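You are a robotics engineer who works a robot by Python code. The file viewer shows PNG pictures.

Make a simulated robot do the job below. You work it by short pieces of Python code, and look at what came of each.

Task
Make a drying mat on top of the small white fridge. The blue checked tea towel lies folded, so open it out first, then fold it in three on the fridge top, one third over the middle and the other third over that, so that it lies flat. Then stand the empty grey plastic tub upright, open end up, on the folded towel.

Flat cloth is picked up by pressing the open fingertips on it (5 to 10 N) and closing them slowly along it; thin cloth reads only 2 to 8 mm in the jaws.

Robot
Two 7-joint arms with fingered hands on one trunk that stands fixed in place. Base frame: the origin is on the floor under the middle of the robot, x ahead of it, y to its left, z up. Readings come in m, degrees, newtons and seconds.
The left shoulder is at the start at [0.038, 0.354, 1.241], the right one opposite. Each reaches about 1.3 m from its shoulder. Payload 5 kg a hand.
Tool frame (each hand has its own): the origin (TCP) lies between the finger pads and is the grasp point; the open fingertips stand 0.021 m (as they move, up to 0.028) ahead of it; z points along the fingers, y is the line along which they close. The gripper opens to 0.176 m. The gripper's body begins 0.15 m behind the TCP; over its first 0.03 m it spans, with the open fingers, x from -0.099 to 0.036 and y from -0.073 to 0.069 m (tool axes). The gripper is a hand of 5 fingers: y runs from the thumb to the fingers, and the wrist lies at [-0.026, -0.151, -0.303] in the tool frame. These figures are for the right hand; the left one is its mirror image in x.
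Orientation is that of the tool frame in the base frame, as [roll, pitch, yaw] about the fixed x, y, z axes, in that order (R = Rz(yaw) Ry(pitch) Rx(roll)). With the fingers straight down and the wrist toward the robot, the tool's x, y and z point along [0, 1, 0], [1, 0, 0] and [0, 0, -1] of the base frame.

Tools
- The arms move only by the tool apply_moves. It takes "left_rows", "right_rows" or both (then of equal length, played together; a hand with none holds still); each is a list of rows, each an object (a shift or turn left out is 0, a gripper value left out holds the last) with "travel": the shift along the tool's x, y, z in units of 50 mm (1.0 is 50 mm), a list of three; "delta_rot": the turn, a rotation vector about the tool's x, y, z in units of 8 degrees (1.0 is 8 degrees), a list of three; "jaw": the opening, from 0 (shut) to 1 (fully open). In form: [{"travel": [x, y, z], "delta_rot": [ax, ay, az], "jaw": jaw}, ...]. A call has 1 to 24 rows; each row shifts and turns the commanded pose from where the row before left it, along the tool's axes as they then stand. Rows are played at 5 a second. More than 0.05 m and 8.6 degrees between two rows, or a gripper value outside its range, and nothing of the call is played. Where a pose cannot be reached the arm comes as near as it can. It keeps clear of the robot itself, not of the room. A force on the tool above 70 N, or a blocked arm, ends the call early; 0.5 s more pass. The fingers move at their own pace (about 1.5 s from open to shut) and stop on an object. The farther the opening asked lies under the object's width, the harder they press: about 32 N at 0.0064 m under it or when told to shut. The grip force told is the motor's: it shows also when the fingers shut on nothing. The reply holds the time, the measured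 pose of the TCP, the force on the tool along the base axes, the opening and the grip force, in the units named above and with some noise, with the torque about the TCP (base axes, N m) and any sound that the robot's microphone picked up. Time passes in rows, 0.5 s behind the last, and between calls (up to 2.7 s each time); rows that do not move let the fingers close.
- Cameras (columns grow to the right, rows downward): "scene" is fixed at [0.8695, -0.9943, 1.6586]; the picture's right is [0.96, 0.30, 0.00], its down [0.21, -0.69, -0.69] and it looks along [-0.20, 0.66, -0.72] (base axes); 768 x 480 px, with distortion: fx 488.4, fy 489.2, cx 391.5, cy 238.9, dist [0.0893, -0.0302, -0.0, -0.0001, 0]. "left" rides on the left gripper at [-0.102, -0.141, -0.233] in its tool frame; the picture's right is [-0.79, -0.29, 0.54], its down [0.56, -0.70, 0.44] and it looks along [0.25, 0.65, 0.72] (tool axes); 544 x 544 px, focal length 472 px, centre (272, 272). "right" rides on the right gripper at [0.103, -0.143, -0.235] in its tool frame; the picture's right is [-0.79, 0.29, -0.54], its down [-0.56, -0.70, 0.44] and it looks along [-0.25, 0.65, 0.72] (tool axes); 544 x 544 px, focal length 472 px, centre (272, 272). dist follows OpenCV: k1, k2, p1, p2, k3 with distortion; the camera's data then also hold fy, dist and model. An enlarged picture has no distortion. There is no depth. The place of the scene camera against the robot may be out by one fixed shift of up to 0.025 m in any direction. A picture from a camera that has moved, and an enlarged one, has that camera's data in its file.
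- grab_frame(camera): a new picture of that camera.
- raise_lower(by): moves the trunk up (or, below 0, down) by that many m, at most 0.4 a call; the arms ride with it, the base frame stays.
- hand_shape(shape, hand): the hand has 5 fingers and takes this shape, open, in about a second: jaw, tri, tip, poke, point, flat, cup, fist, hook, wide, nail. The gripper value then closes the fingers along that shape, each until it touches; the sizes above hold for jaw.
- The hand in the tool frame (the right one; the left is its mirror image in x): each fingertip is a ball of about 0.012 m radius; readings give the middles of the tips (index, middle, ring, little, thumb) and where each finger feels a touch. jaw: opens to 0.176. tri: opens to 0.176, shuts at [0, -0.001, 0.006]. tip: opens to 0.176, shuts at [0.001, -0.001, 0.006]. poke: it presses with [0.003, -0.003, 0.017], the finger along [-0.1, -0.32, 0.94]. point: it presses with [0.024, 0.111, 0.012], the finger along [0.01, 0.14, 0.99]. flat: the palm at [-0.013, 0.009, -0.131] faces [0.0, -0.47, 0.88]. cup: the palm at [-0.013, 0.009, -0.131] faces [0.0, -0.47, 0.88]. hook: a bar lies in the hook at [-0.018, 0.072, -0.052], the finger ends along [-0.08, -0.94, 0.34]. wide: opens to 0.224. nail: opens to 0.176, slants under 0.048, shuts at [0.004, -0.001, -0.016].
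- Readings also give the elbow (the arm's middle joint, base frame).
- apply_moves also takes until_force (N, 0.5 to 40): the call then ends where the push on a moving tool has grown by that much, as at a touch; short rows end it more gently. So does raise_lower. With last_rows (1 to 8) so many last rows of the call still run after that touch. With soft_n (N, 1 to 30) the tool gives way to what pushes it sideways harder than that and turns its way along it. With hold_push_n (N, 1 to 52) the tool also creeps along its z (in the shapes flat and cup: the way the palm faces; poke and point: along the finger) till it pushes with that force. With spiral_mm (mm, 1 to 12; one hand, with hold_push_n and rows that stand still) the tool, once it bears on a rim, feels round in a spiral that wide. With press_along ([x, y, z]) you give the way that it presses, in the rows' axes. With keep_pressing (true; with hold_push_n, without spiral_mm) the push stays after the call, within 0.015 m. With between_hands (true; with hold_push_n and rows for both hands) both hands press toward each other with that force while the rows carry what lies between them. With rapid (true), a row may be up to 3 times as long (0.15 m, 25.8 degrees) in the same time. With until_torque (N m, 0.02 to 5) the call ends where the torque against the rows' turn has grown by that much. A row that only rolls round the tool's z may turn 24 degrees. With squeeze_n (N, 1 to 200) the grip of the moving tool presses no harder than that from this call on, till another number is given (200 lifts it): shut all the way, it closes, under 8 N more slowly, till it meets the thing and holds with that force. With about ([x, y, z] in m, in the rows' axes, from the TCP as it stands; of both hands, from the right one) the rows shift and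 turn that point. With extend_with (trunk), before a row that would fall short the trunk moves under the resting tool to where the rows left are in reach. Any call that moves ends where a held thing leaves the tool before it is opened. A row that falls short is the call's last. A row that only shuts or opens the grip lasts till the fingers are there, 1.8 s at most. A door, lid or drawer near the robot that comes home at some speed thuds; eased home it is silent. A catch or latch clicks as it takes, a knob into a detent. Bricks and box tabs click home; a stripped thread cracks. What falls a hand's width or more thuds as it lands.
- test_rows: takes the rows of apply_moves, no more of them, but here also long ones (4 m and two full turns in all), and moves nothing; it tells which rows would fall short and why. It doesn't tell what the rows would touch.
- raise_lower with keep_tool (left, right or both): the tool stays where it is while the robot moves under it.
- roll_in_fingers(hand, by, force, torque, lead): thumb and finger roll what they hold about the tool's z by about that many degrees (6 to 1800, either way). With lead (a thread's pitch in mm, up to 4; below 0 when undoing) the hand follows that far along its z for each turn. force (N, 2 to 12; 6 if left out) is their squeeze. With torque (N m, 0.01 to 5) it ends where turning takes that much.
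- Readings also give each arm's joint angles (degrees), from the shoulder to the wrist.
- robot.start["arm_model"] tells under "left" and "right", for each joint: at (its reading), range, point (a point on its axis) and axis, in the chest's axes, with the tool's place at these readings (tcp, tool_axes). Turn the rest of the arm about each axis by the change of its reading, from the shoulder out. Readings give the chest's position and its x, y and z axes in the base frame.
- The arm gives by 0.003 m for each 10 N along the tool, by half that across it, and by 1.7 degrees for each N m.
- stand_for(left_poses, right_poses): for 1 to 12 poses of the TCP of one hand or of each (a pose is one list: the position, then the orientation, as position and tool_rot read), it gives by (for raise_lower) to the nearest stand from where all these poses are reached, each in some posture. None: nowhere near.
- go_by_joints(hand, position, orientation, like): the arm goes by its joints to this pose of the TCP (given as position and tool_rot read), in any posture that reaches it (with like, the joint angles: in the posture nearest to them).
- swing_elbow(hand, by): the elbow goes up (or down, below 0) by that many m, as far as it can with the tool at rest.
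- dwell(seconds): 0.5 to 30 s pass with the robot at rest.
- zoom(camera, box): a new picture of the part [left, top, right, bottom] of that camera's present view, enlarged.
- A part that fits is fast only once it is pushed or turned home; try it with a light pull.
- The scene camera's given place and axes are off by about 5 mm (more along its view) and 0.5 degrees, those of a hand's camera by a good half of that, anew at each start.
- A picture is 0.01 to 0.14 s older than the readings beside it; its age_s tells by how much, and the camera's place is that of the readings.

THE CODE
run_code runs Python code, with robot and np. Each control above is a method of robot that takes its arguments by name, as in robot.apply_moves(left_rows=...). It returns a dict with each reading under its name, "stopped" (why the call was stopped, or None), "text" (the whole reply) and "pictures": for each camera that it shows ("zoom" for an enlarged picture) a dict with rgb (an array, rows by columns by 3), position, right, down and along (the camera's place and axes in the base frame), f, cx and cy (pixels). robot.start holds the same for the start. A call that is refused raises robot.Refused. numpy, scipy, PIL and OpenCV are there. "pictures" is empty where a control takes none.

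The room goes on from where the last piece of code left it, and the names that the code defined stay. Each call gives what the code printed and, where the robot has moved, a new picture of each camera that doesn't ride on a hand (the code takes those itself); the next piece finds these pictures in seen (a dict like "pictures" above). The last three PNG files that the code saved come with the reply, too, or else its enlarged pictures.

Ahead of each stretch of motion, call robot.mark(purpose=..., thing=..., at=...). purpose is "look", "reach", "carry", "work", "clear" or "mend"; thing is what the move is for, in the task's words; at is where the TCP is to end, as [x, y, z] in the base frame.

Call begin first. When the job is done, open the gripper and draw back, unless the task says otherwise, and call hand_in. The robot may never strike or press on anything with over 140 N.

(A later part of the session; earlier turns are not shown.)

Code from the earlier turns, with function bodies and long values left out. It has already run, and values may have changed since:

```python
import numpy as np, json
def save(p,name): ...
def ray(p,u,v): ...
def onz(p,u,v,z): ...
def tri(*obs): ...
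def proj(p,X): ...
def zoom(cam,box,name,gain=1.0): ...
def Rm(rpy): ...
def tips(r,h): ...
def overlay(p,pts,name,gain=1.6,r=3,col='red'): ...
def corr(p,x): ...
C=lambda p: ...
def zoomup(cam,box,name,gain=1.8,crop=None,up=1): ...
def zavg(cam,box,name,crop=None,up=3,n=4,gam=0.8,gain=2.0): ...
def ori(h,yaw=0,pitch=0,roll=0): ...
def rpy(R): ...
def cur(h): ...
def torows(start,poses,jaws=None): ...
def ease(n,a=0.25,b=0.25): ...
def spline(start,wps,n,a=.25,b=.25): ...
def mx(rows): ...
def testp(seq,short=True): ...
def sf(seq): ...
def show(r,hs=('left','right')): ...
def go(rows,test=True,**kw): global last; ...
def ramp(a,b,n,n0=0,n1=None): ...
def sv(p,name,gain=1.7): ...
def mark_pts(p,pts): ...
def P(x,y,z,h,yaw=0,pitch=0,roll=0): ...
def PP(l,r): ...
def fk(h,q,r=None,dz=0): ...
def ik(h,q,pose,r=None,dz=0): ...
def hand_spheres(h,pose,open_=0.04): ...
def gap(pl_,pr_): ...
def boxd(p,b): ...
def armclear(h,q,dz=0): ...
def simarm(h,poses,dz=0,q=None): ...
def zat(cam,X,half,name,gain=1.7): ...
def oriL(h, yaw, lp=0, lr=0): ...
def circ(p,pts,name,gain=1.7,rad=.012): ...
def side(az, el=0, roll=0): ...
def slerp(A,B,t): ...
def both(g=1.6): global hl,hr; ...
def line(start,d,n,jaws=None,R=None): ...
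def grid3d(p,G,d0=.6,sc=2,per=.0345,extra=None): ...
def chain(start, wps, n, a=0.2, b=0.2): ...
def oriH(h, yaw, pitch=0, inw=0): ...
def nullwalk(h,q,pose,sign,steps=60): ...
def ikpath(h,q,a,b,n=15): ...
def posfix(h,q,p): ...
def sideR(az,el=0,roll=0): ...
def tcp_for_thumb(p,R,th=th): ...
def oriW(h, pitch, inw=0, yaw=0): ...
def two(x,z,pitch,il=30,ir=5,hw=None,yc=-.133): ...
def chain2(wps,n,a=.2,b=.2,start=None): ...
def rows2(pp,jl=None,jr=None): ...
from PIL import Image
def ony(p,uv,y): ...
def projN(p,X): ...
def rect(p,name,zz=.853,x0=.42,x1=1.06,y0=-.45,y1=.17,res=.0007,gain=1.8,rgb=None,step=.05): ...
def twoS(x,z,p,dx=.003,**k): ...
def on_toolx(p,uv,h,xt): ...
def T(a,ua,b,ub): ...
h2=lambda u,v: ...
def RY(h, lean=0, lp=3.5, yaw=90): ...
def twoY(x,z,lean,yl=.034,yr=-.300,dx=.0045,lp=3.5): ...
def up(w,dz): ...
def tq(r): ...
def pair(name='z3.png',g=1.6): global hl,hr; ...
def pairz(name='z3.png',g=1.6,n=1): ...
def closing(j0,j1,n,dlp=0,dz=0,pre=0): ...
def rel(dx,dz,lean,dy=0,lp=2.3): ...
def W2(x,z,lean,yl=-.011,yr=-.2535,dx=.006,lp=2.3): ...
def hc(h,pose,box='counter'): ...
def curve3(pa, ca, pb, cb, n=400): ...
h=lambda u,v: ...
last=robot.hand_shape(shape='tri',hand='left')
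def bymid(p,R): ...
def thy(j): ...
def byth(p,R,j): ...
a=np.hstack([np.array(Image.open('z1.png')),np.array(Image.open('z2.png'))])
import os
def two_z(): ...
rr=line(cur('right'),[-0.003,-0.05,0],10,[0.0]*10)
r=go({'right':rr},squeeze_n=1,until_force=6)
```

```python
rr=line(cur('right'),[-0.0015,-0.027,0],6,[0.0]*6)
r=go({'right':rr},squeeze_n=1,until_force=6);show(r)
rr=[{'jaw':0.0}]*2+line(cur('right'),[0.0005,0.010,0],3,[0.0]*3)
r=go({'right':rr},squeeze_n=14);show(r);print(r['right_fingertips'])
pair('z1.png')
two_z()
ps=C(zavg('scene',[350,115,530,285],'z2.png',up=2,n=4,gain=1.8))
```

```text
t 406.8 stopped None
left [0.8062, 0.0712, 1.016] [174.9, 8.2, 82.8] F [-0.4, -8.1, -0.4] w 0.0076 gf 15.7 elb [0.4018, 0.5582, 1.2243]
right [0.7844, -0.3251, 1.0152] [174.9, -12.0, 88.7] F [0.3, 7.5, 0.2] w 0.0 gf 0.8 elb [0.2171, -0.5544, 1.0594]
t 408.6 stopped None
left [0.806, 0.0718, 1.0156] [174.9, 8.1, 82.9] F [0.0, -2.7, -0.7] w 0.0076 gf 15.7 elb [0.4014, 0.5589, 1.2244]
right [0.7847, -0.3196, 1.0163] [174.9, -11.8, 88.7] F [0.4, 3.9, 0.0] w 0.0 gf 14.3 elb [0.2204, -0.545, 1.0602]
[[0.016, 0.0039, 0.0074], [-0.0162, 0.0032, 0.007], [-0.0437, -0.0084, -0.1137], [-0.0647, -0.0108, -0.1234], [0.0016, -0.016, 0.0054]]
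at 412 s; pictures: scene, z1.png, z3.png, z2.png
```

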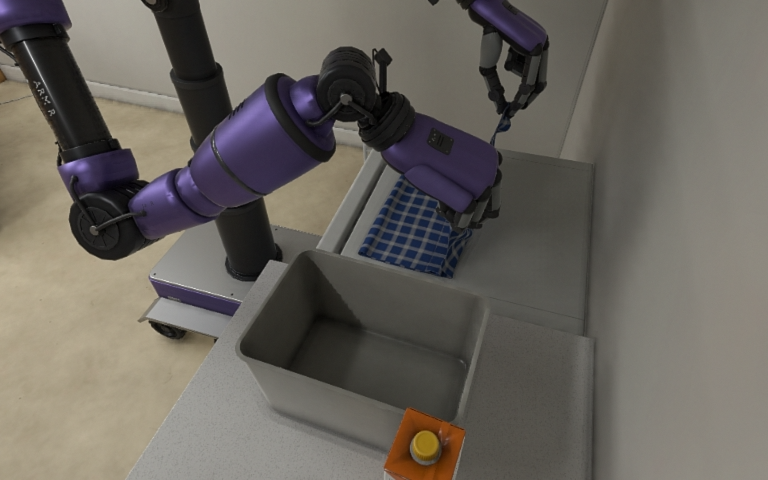

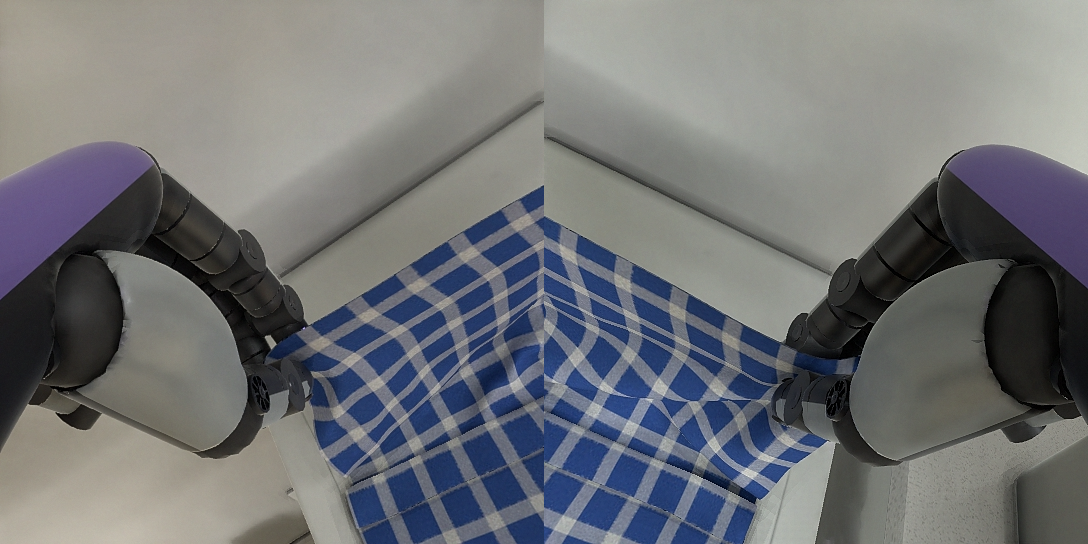

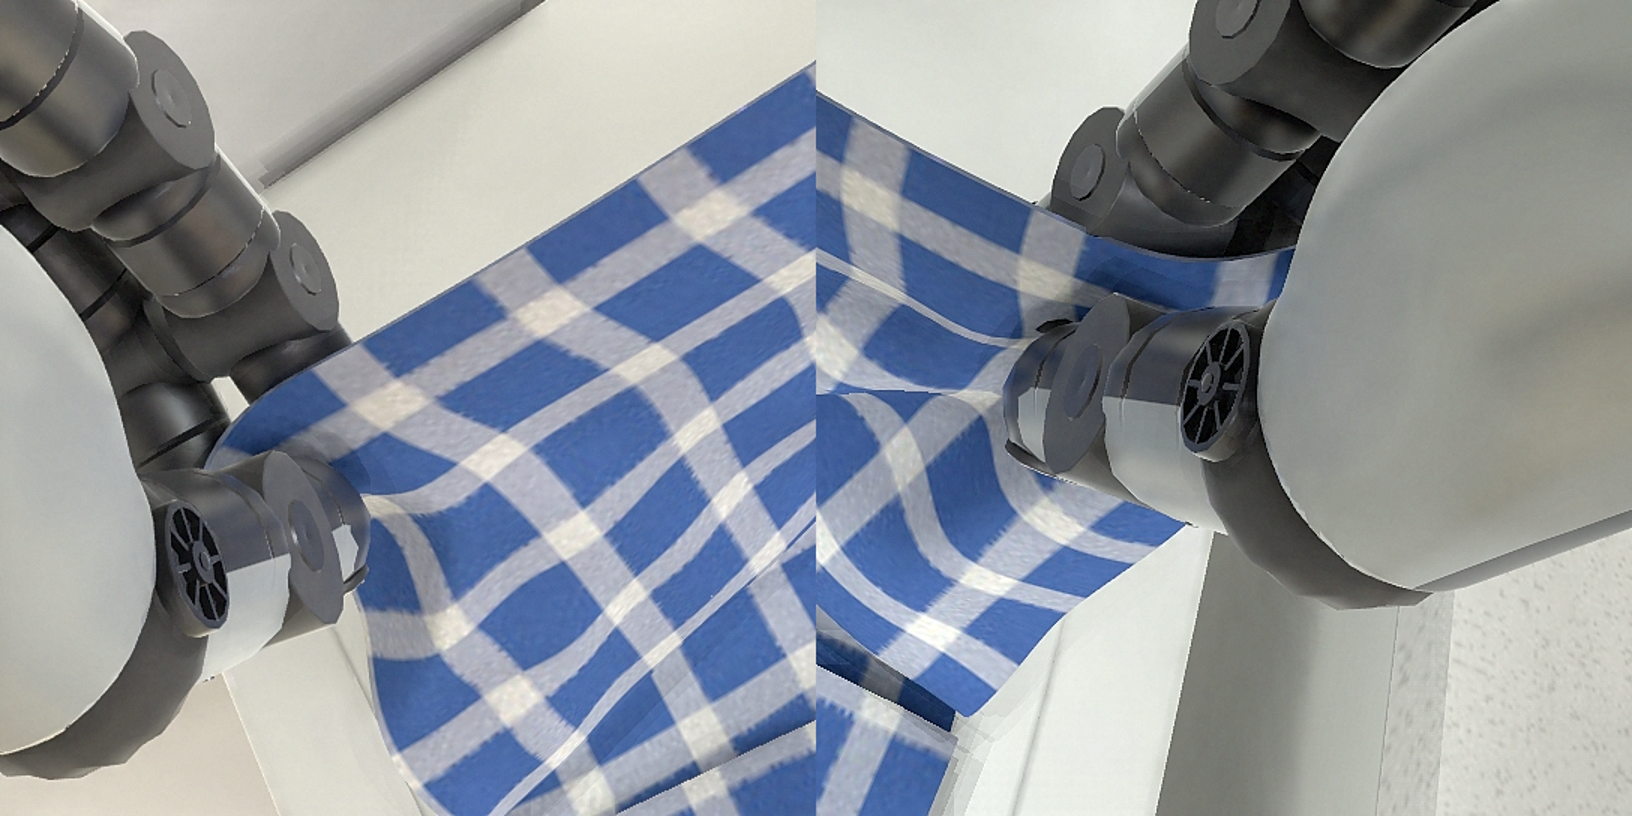

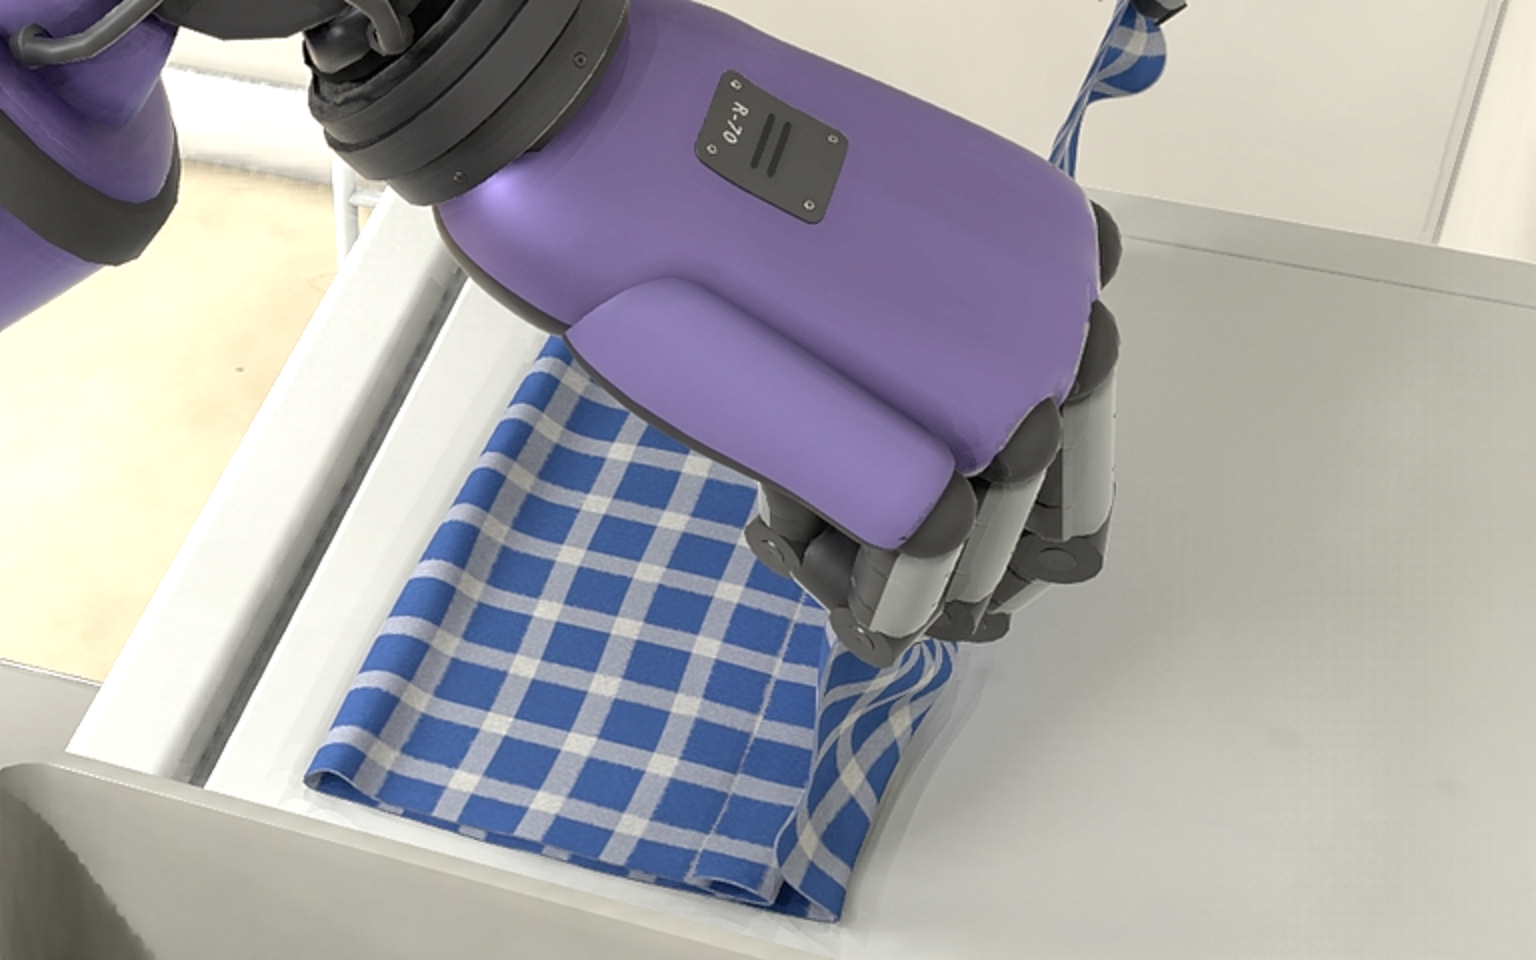

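```python
for nm,uv in [('near right',(305,782)),('near mid',(440,522)),('near 2',(545,340)),('hem right',(692,878)),('B right',(775,902)),('crease right',(838,921)),('crease',(915,745))]: print(nm,onz(ps,*h(*uv),.856))
pl=zavg('left',[290,300,534,544],'z1.png',up=2,n=3,gain=1.9)
pr=zavg('right',[100,320,324,544],'z2.png',up=2,n=3,gain=1.9)
ps2=C(zavg('scene',[425,220,489,285],'z3.png',up=2,n=4,gain=1.8))
```

```text
near right [ 0.5692 -0.3381  0.856 ]
near mid [ 0.5729 -0.1824  0.856 ]
near 2 [ 0.5806 -0.0533  0.856 ]
hem right [ 0.7241 -0.3419  0.856 ]
B right [ 0.7564 -0.3442  0.856 ]
crease right [ 0.7806 -0.3464  0.856 ]
crease [ 0.7901 -0.2514  0.856 ]
at 413 s; pictures: z1.png, z2.png, z3.png
```

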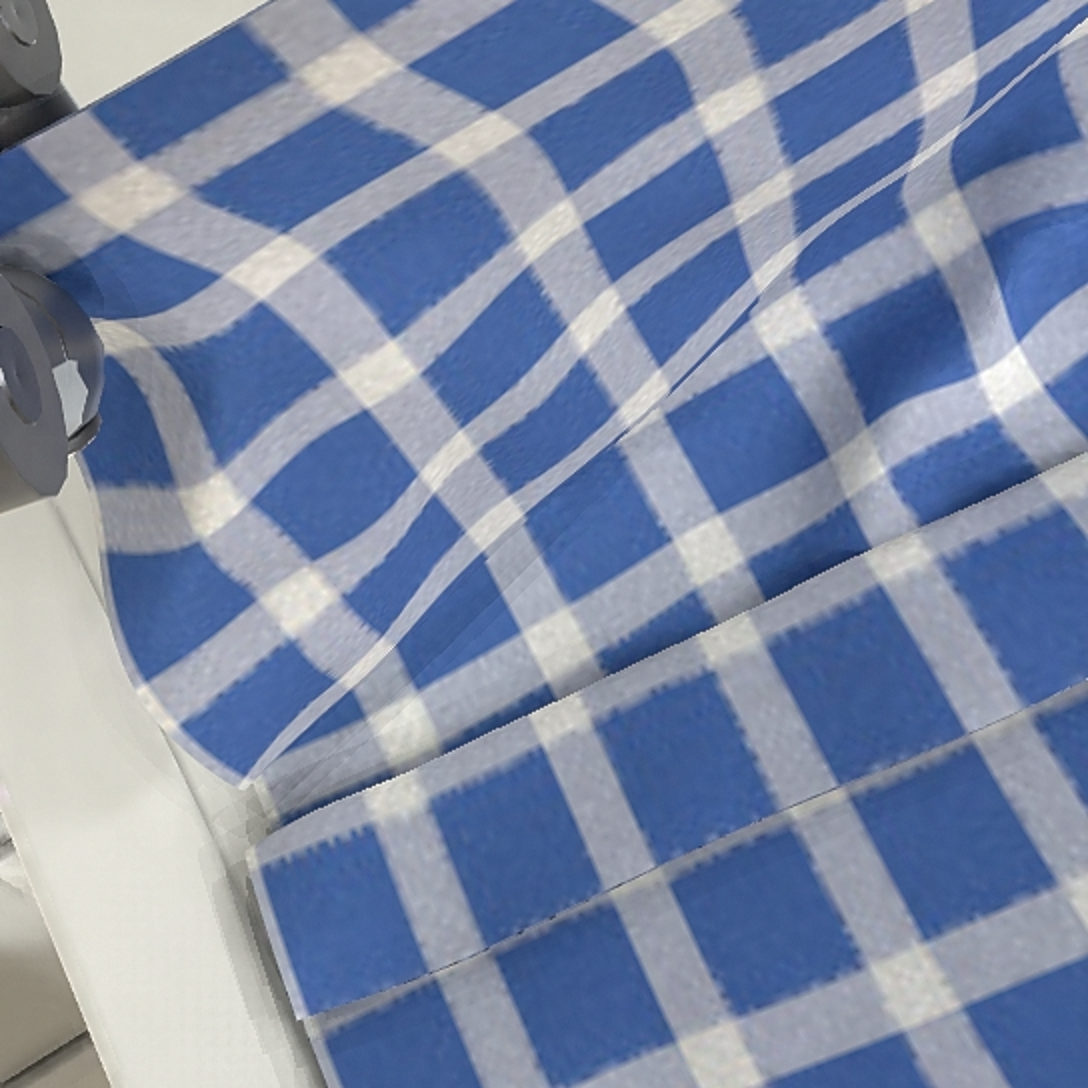

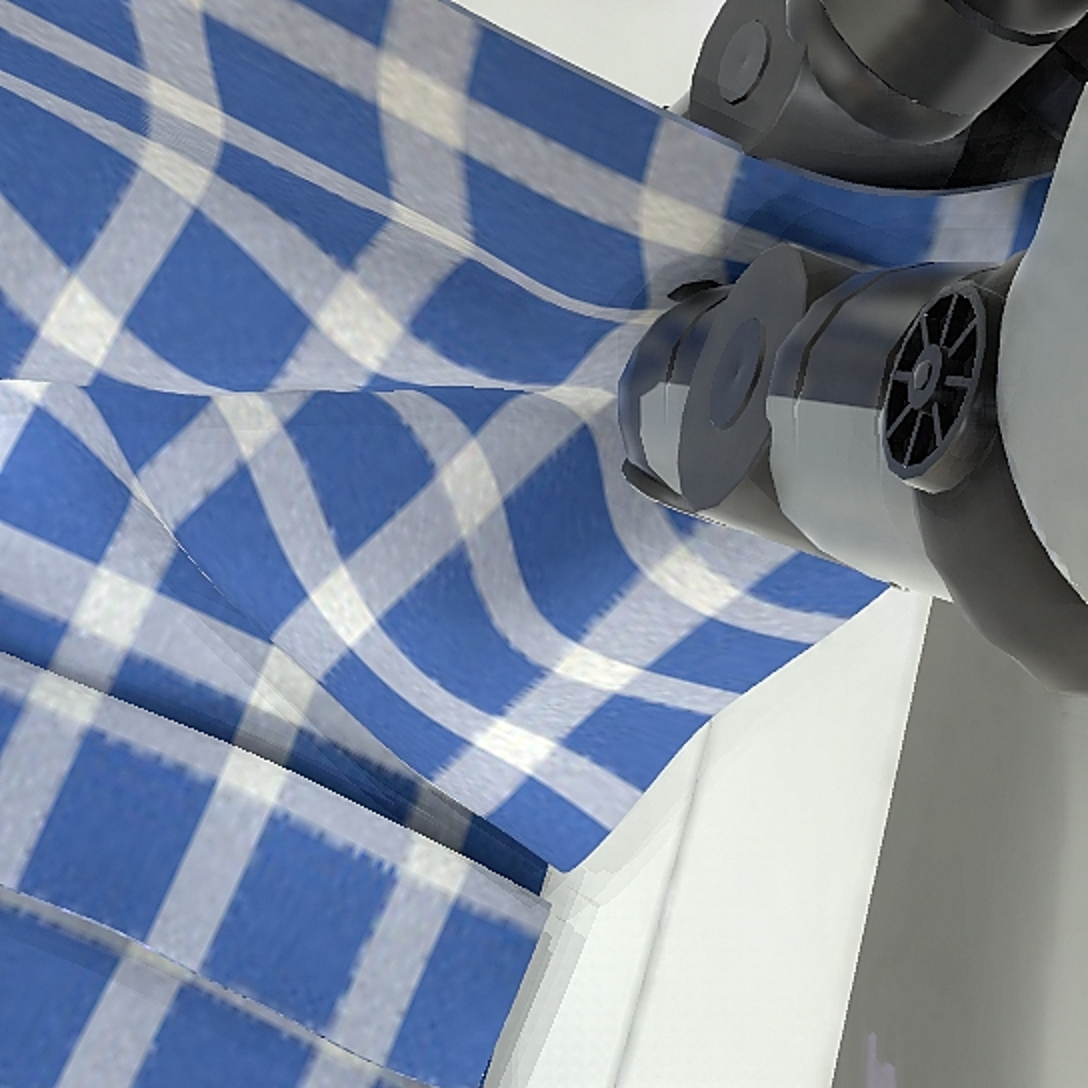

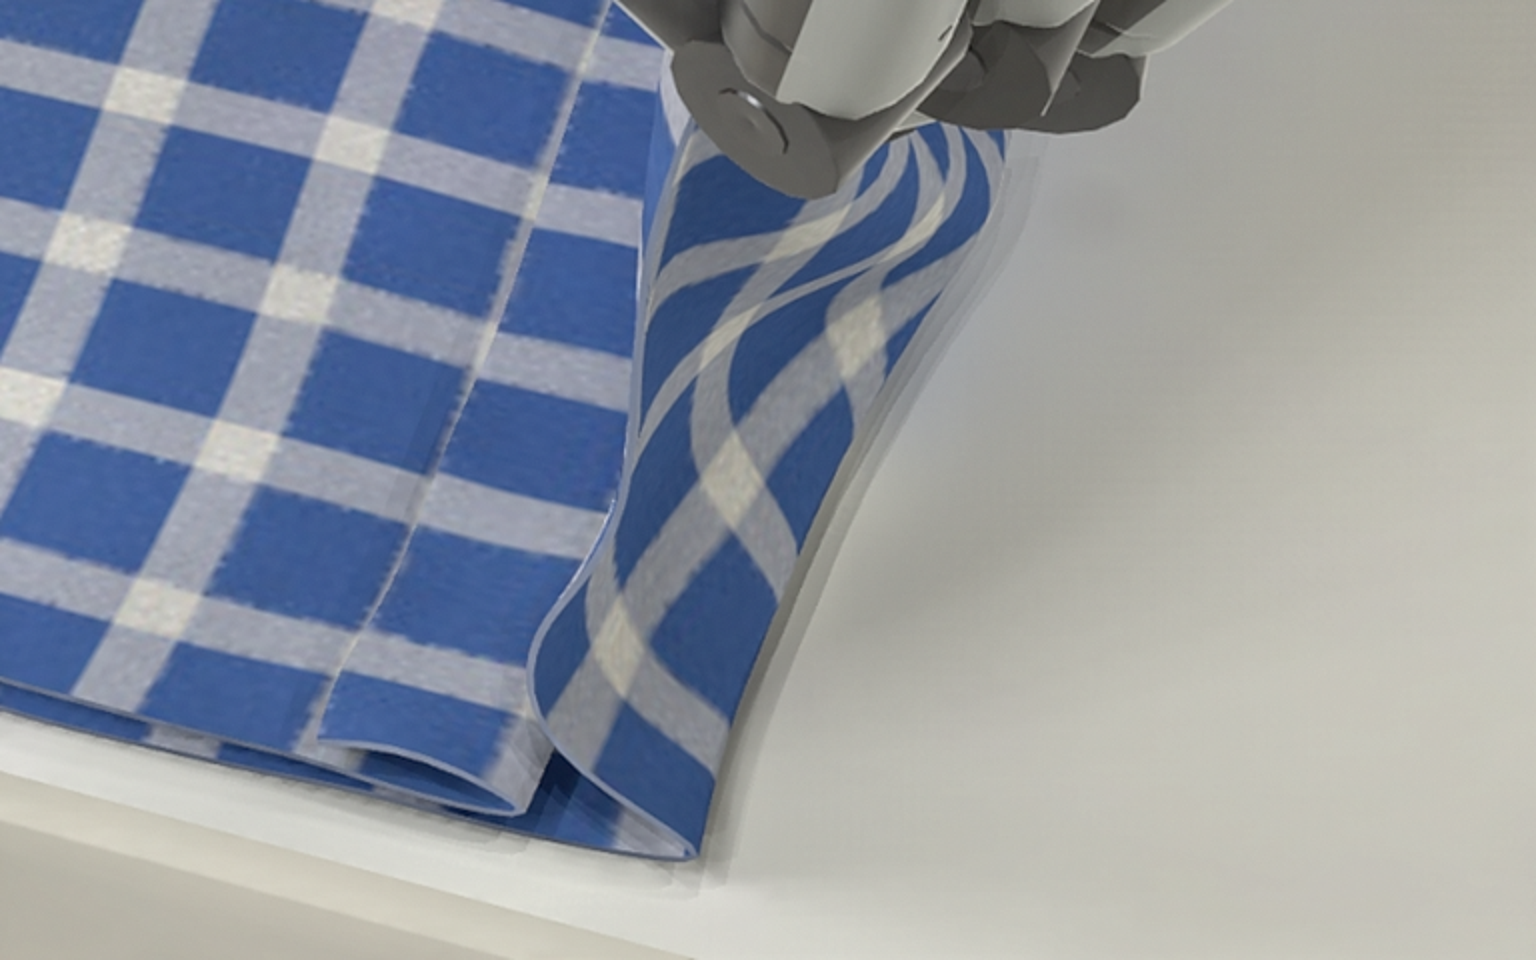

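```python
print('hem left',onz(pl,*h(300,1018),.859),'B left',onz(pl,*h(255,850),.860),'B mid',onz(pl,*h(1080,455),.860),'side',onz(pl,*h(330,1085),.855))
print('B right',onz(pr,*h(550,903),.862),'side',onz(pr,*h(485,1075),.859))
for hh in('left','right'): print(hh,tips(last,hh)[[0,1,4]])
```

```text
hem left [0.7606 0.1027 0.859 ] B left [0.7877 0.0966 0.86  ] B mid [ 0.7703 -0.0603  0.86  ] side [0.7506 0.1039 0.855 ]
B right [ 0.755  -0.3453  0.862 ] side [ 0.7289 -0.3439  0.859 ]
left [[0.8159 0.0548 1.0131]
 [0.8188 0.0849 1.0106]
 [0.7972 0.0704 1.0138]]
right [[ 0.7896 -0.3026  1.0127]
 [ 0.7882 -0.3342  1.0064]
 [ 0.7693 -0.3163  1.01  ]]
at 413 s; pictures: none, as the robot has not moved
```

```python
dd=np.array([-np.cos(np.radians(4)),np.sin(np.radians(4)),0])
CL=np.array([0.813,0.0745,0.855]);CR=np.array([0.788,-0.3113,0.855])
def arcpose(al,pit,inw):
    a=np.radians(al);v=dd*np.sin(a)+np.array([0,0,np.cos(a)])
    return {'left':(CL+0.171*v,oriH('left',4,pit,inw)),'right':(CR+0.168*v,oriH('right',-4,pit,inw+2))}
wps=[arcpose(al,5+45*al/76.5,8-3*al/76.5) for al in (12,25,38,51,64,76.5)]
pp=chain2(wps,22,.2,.3)
rows=rows2(pp);print(mx(rows['left']),min(gap(a,b) for a,b in zip(pp['left'],pp['right'])))
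print([round(float(np.linalg.norm(a[0]-b[0])),4) for a,b in zip(pp['left'],pp['right'])][::3])
print(np.round(wps[-1]['left'][0],3),np.round(wps[-1]['right'][0],3))
q=simarm('right',pp['right']);q=simarm('left',pp['left'])
for hh in('left','right'):
    c,rr_=hand_spheres(hh,wps[-1][hh],0.012);print(hh,[(round(float(a[0]),2),round(float(a[2]-b),3)) for a,b in zip(c,rr_)])
print(robot.test_rows(left_rows=rows['left'],right_rows=rows['right'])['text'][:600])
```

```text
(np.float64(0.29), np.float64(0.34)) 0.15188663759448542
[0.3915, 0.3875, 0.3866, 0.3866, 0.3866, 0.3866, 0.3866, 0.3866]
[0.647 0.086 0.895] [ 0.625 -0.3    0.894]
right q [-26.   1.  -3. 116. -34.  -3.  39.] err 0.0001 elbow [-0.1629 -0.3644  1.0121] {'tub': 0.093, 'counter': 0.058, 'wall': 0.19, 'carton': 0.311}
left q [ 25.  33. -82. 109. -61. -69. 102.] err 0.0001 elbow [0.2116 0.5963 1.0794] {'tub': 0.528, 'counter': 0.443, 'wall': 0.161, 'carton': 0.766}
left [(0.34, 0.905), (0.37, 0.929), (0.39, 0.936), (0.33, 0.902), (0.41, 0.905), (0.49, 0.904), (0.55, 0.936), (0.55, 0.933), (0.61, 0.945), (0.62, 0.942), (0.54, 0.867), (0.65, 0.886), (0.65, 0.879), (0.63, 0.872)]
right [(0.33, 0.906), (0.35, 0.929), (0.37, 0.936), (0.3, 0.9), (0.38, 0.903), (0.46, 0.902), (0.52, 0.935), (0.52, 0.931), (0.59, 0.944), (0.59, 0.939), (0.52, 0.866), (0.63, 0.885), (0.62, 0.877), (0.61, 0.871)]
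every row is in reach
left fingertips at the last pose, as now bent (base frame): [[0.658, 0.07, 0.9], [0.66, 0.1, 0.899], [0.562, 0.147, 0.96], [0.558, 0.169, 0.962], [0.643, 0.085, 0.886]]
right fingertips at the last pose, as now bent (base frame): [[0.631, -0.284, 0.893], [0.632, -0.316, 0.89], [0.533, -0.352, 0.957], [0.525, -0.373, 0.959], [0.618, -0.297, 0.877]]
at 413 s; pictures: scene
```

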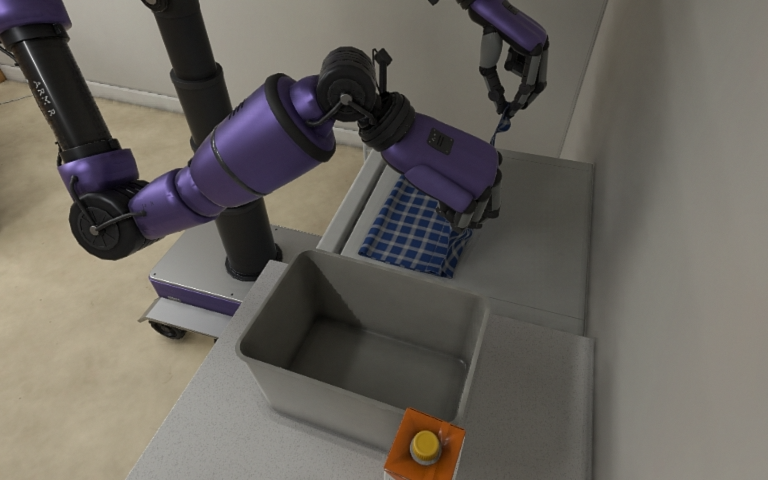

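```python
wps=[arcpose(al,5+45*al/74.5,8-3*al/74.5) for al in (12,25,38,51,63,74.5)]
pp=chain2(wps,22,.2,.3)
rows=rows2(pp)
robot.mark(purpose='work',thing='blue checked tea towel',at=[0.626,-0.30,0.90])
r=go(rows);show(r);print(tips(r,'left')[4],tips(r,'right')[4])
pair('z3.png')
ps=C(zavg('scene',[340,115,520,285],'z2.png',up=2,n=4,gain=1.8))
_=rect(ps,'z1.png',zz=.858,x0=.50,x1=.88,y0=-.42,y1=.16,res=.0006)
```

```text
t 417.4 stopped None
left [0.6489, 0.086, 0.9005] [129.5, 2.9, 82.1] F [-0.8, -2.0, -1.1] w 0.0076 gf 16.1 elb [0.2038, 0.5983, 1.0794]
right [0.6254, -0.3, 0.899] [129.7, -4.3, 91.9] F [0.8, 2.4, -0.5] w 0.0 gf 14.0 elb [-0.1759, -0.3657, 1.0153]
[0.645  0.0855 0.8931] [ 0.6196 -0.2974  0.8827]
at 420 s; pictures: scene, z3.png, z2.png, z1.png
```

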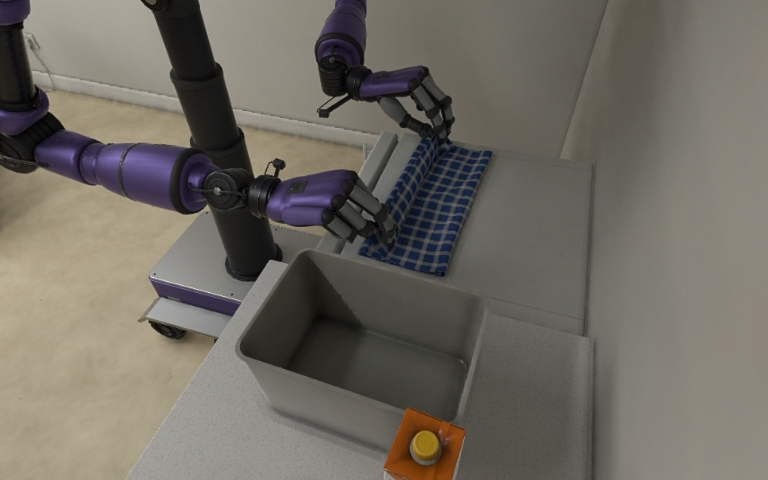

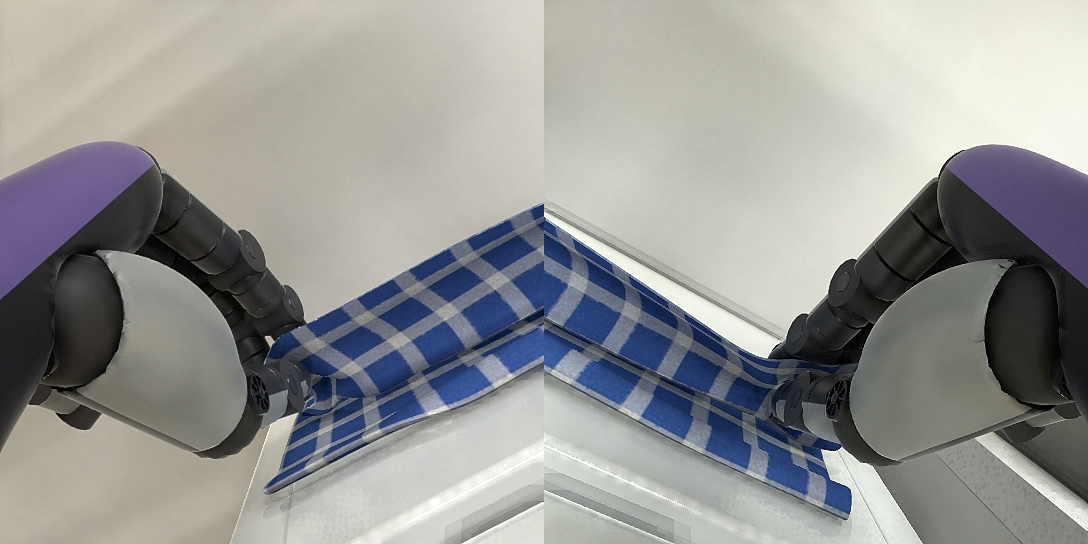

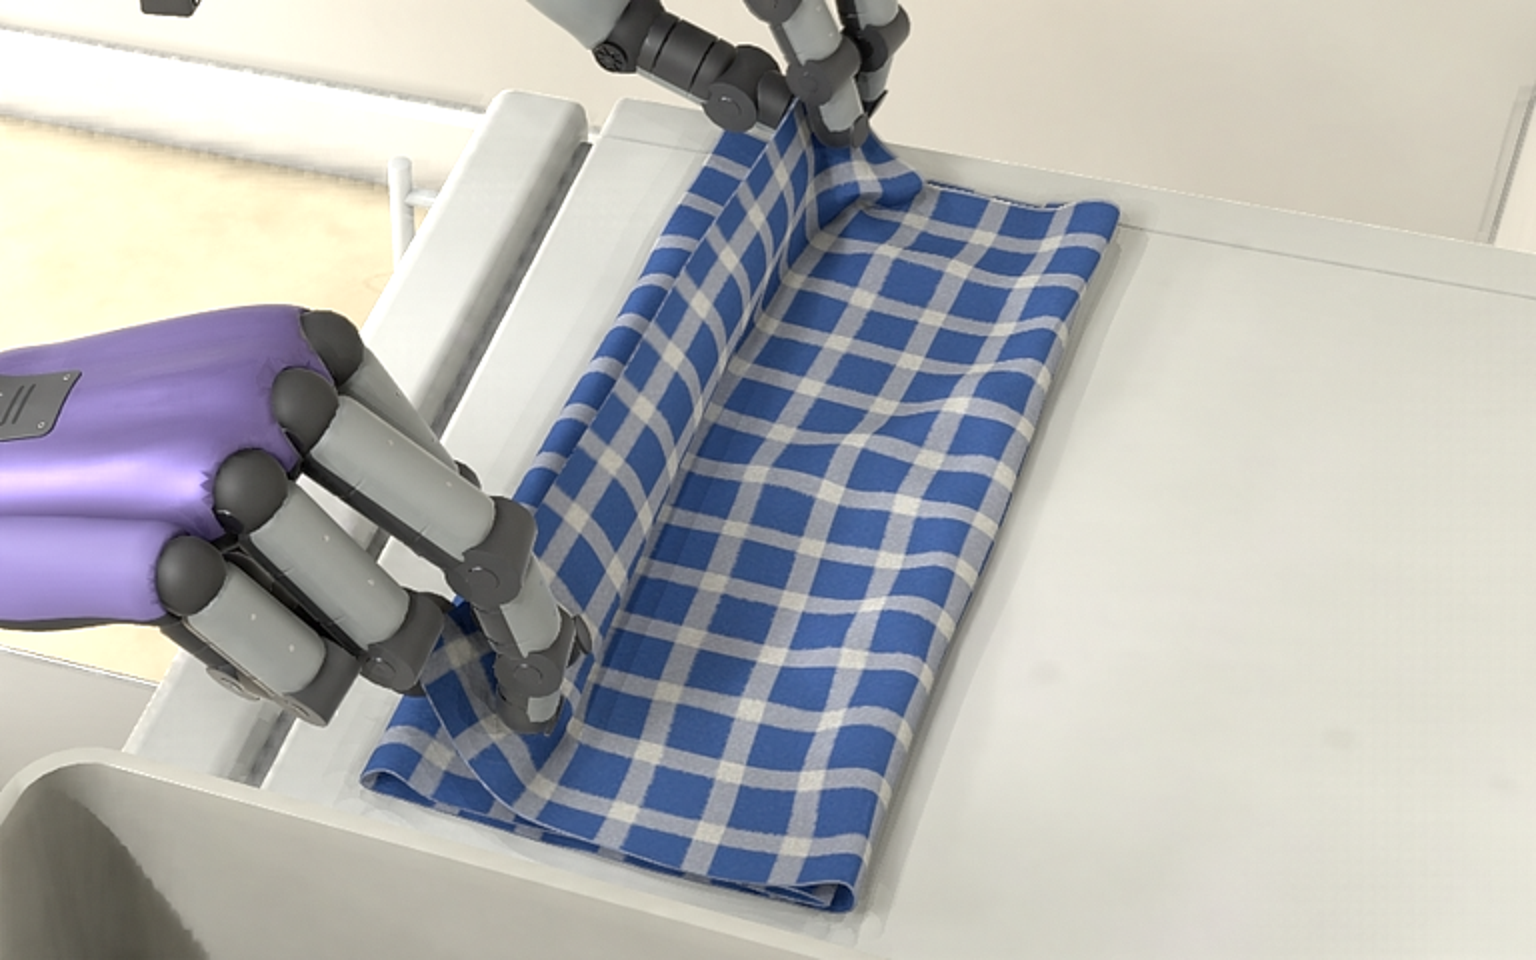

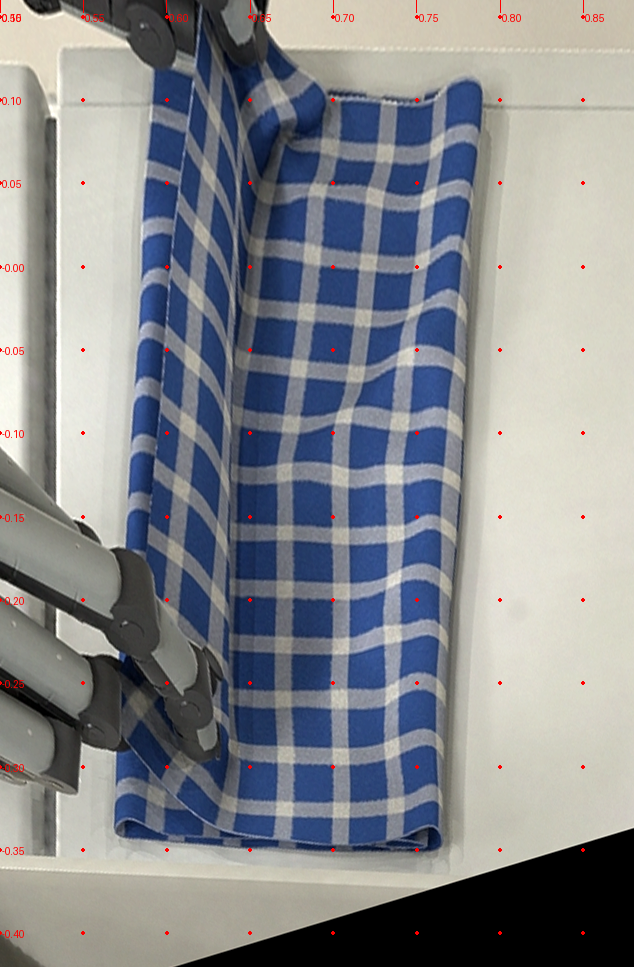

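```python
wl=(cur('left')[0]+dd*0.030+[0,-0.001,-0.002],oriH('left',4,54,4));wr=(cur('right')[0]+dd*0.032+[0,0.001,0.002],oriH('right',-4,54,6))
pp=chain2([{'left':wl,'right':wr}],7)
robot.mark(purpose='work',thing='blue checked tea towel',at=[float(v) for v in wr[0]])
r=go(rows2(pp));show(r);print(tips(r,'left')[4],tips(r,'right')[4])
pair('z3.png')
ps=C(zavg('scene',[340,115,520,285],'z2.png',up=2,n=4,gain=1.8))
_=rect(ps,'z1.png',zz=.858,x0=.50,x1=.88,y0=-.42,y1=.16,res=.0006)
```

```text
t 421.9 stopped None
left [0.6188, 0.0884, 0.899] [125.8, 2.7, 82.9] F [0.4, -2.7, 0.2] w 0.004 gf 16.0 elb [0.1851, 0.5951, 1.0695]
right [0.5934, -0.2969, 0.8999] [126.3, -3.6, 90.4] F [-0.4, 2.4, -0.6] w 0.0 gf 14.0 elb [-0.2058, -0.3106, 1.0352]
[0.6154 0.0878 0.8913] [ 0.5886 -0.2943  0.8833]
at 422 s; pictures: scene, z3.png, z2.png, z1.png
```

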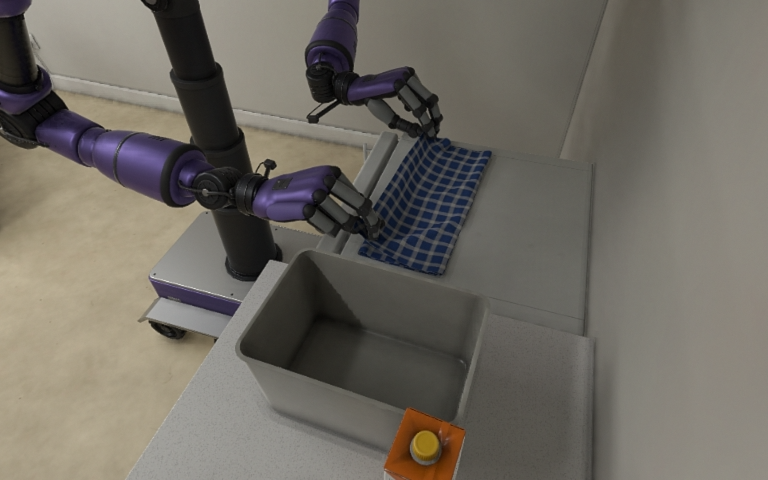

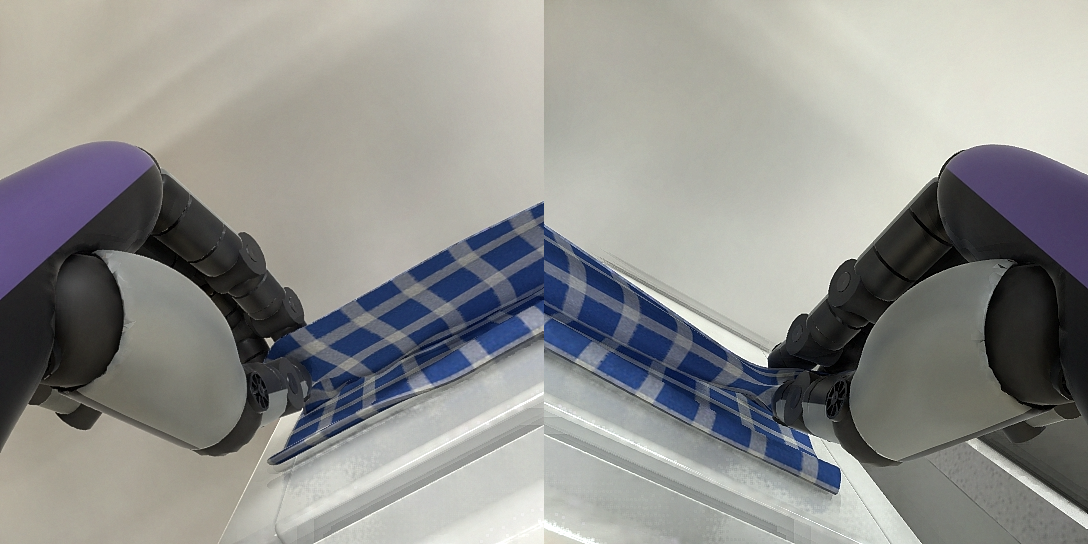

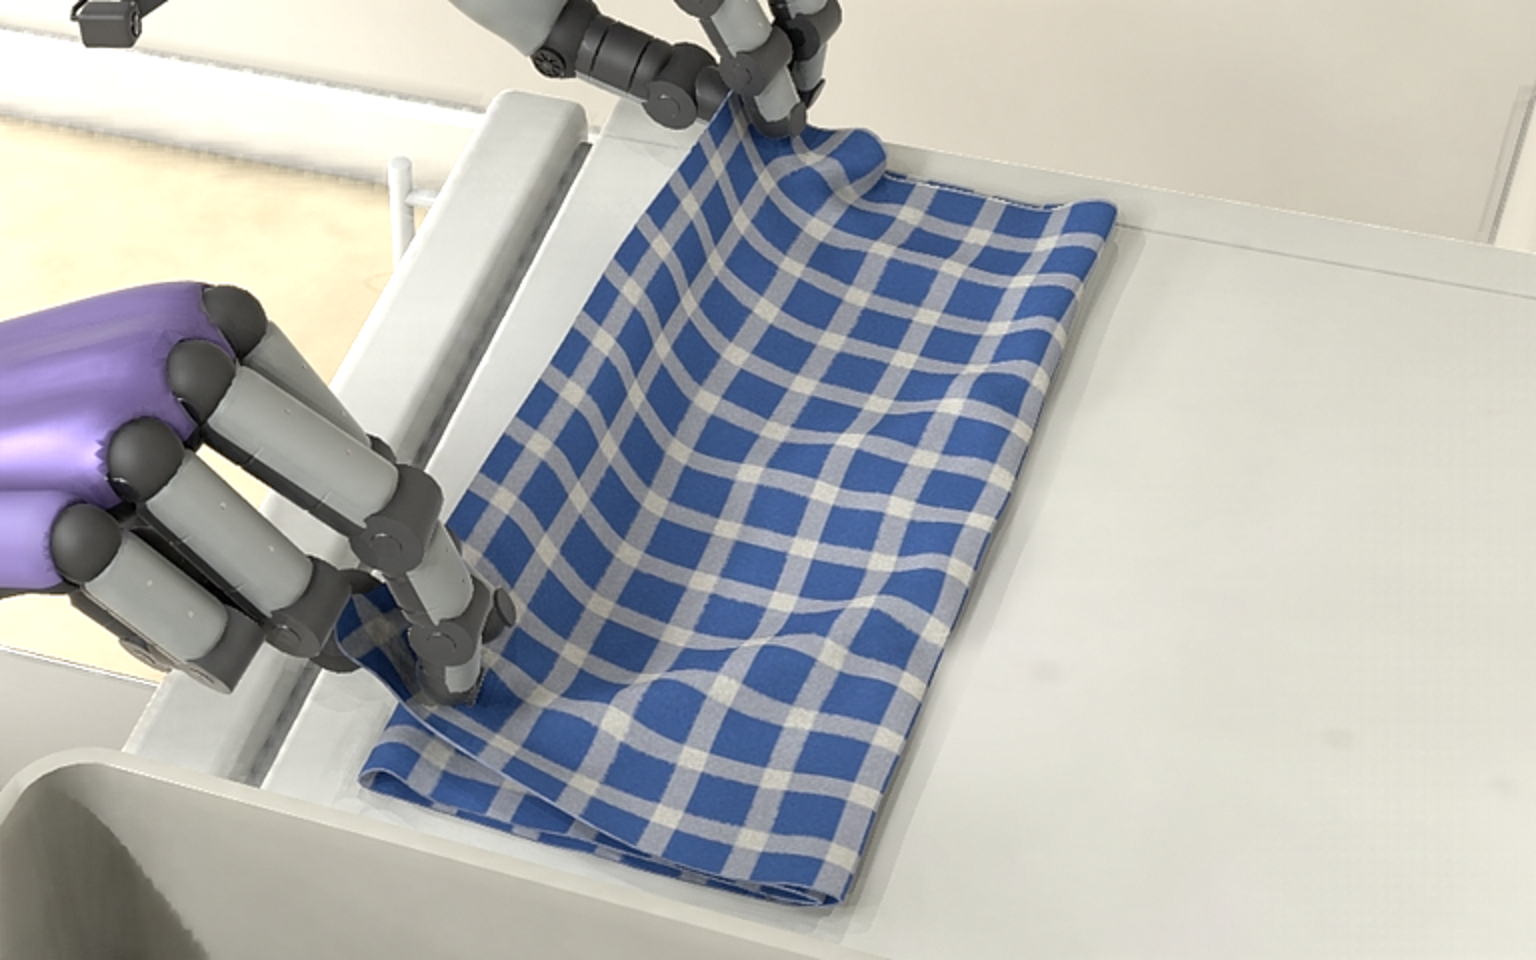

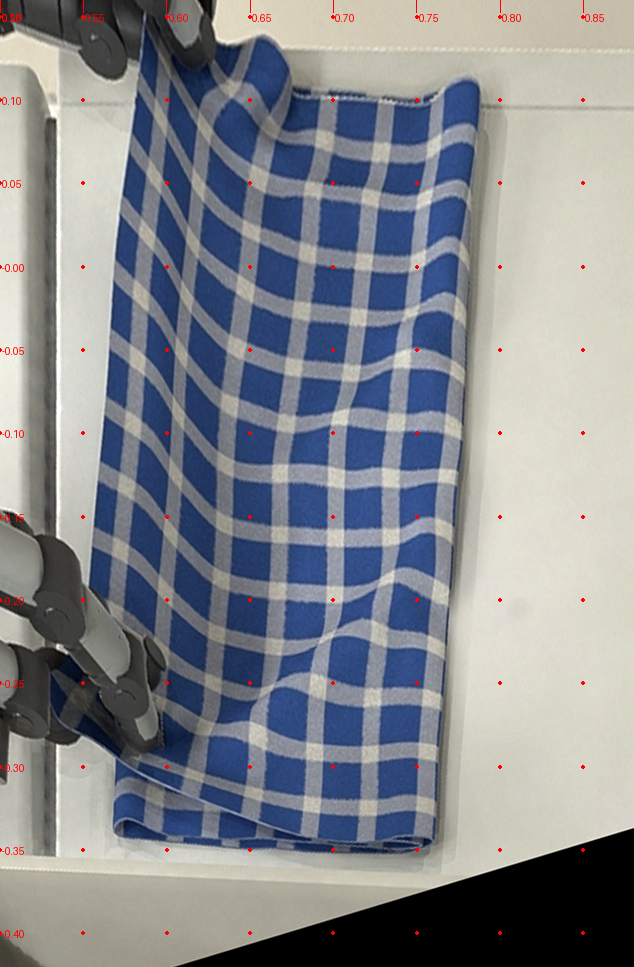

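```python
PL,QL=cur('left');PR,QR=cur('right')
js=[0,0,0,0,0.07,0.14,0.2]+[0.2]*12
sh=[0.003,0.008,0.013,0.016,0.016,0.016,0.016]
ee=list(ease(12,.3,.3))
posesL=[];posesR=[]
for i,j in enumerate(js):
    w_=0 if i<7 else ee[i-7]
    lift=np.array([0,0,0.035*max(0,(w_-0.55)/0.45)**2])
    posesL.append((PL+dd*((sh[i] if i<7 else 0.016)+0.10*w_)+QL[:,1]*0.08*j+lift+[0,0,-0.006*min(1,i/4)],QL))
    posesR.append((PR+dd*0.10*w_+QR[:,1]*0.08*j+lift,QR))
rows={'left':torows(cur('left'),posesL,js),'right':torows(cur('right'),posesR,js)}
print(mx(rows['left']),hc('right',posesR[-1]),np.round(posesR[-1][0],3))
q=simarm('right',posesR)
t=robot.test_rows(left_rows=rows['left'],right_rows=rows['right'])['text'];print(t[:600])
```

```text
(np.float64(0.3), np.float64(0.0)) (12, np.float64(0.085), array([ 0.493, -0.342,  0.964])) [ 0.503 -0.291  0.948]
right q [-42.  -6.  -1. 127. -33.   7.  31.] err 0.0 elbow [-0.2843 -0.3024  1.0858] {'tub': 0.131, 'counter': 0.063, 'wall': 0.399, 'carton': 0.408}
every row is in reach
left fingertips at the last pose, as now bent (base frame): [[0.525, 0.079, 0.947], [0.526, 0.11, 0.946], [0.423, 0.154, 1.0], [0.418, 0.176, 1.003], [0.51, 0.094, 0.933]]
right fingertips at the last pose, as now bent (base frame): [[0.511, -0.276, 0.949], [0.51, -0.307, 0.946], [0.407, -0.34, 1.006], [0.399, -0.361, 1.009], [0.498, -0.289, 0.931]]
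at 422 s; pictures: scene
```

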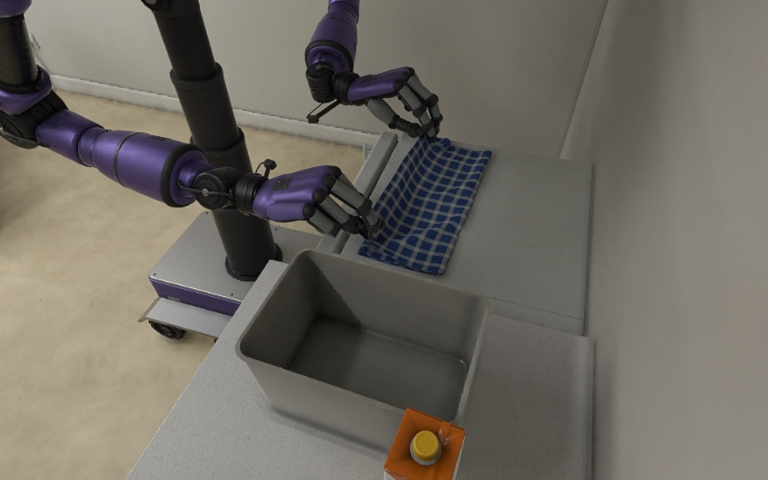

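```python
posesL=[];posesR=[]
for i,j in enumerate(js):
    w_=0 if i<7 else ee[i-7]
    lift=np.array([0,0,0.03*max(0,(w_-0.65)/0.35)**2])
    posesL.append((PL+dd*((sh[i] if i<7 else 0.016)+0.08*w_)+QL[:,1]*0.08*j+lift+[0,0,-0.006*min(1,i/4)],QL))
    posesR.append((PR+dd*0.085*w_+QR[:,1]*0.08*j+lift,QR))
rows={'left':torows(cur('left'),posesL,js),'right':torows(cur('right'),posesR,js)}
robot.mark(purpose='clear',thing='blue checked tea towel',at=[float(v) for v in posesR[-1][0]])
r=go(rows);show(r)
pair('z3.png')
ps=C(zavg('scene',[340,115,520,285],'z2.png',up=2,n=4,gain=1.8))
_=rect(ps,'z1.png',zz=.858,x0=.50,x1=.88,y0=-.42,y1=.16,res=.0006)
```

```text
t 427.3 stopped None
left [0.5333, 0.0934, 0.9357] [126.0, 2.8, 82.7] F [-0.3, 0.7, 0.8] w 0.0362 gf 0.1 elb [0.1465, 0.6166, 1.069]
right [0.5187, -0.2914, 0.9436] [126.1, -3.8, 90.9] F [0.0, 0.4, -0.5] w 0.0347 gf 0.0 elb [-0.2815, -0.3376, 1.0787]
at 427 s; pictures: scene, z3.png, z2.png, z1.png
```

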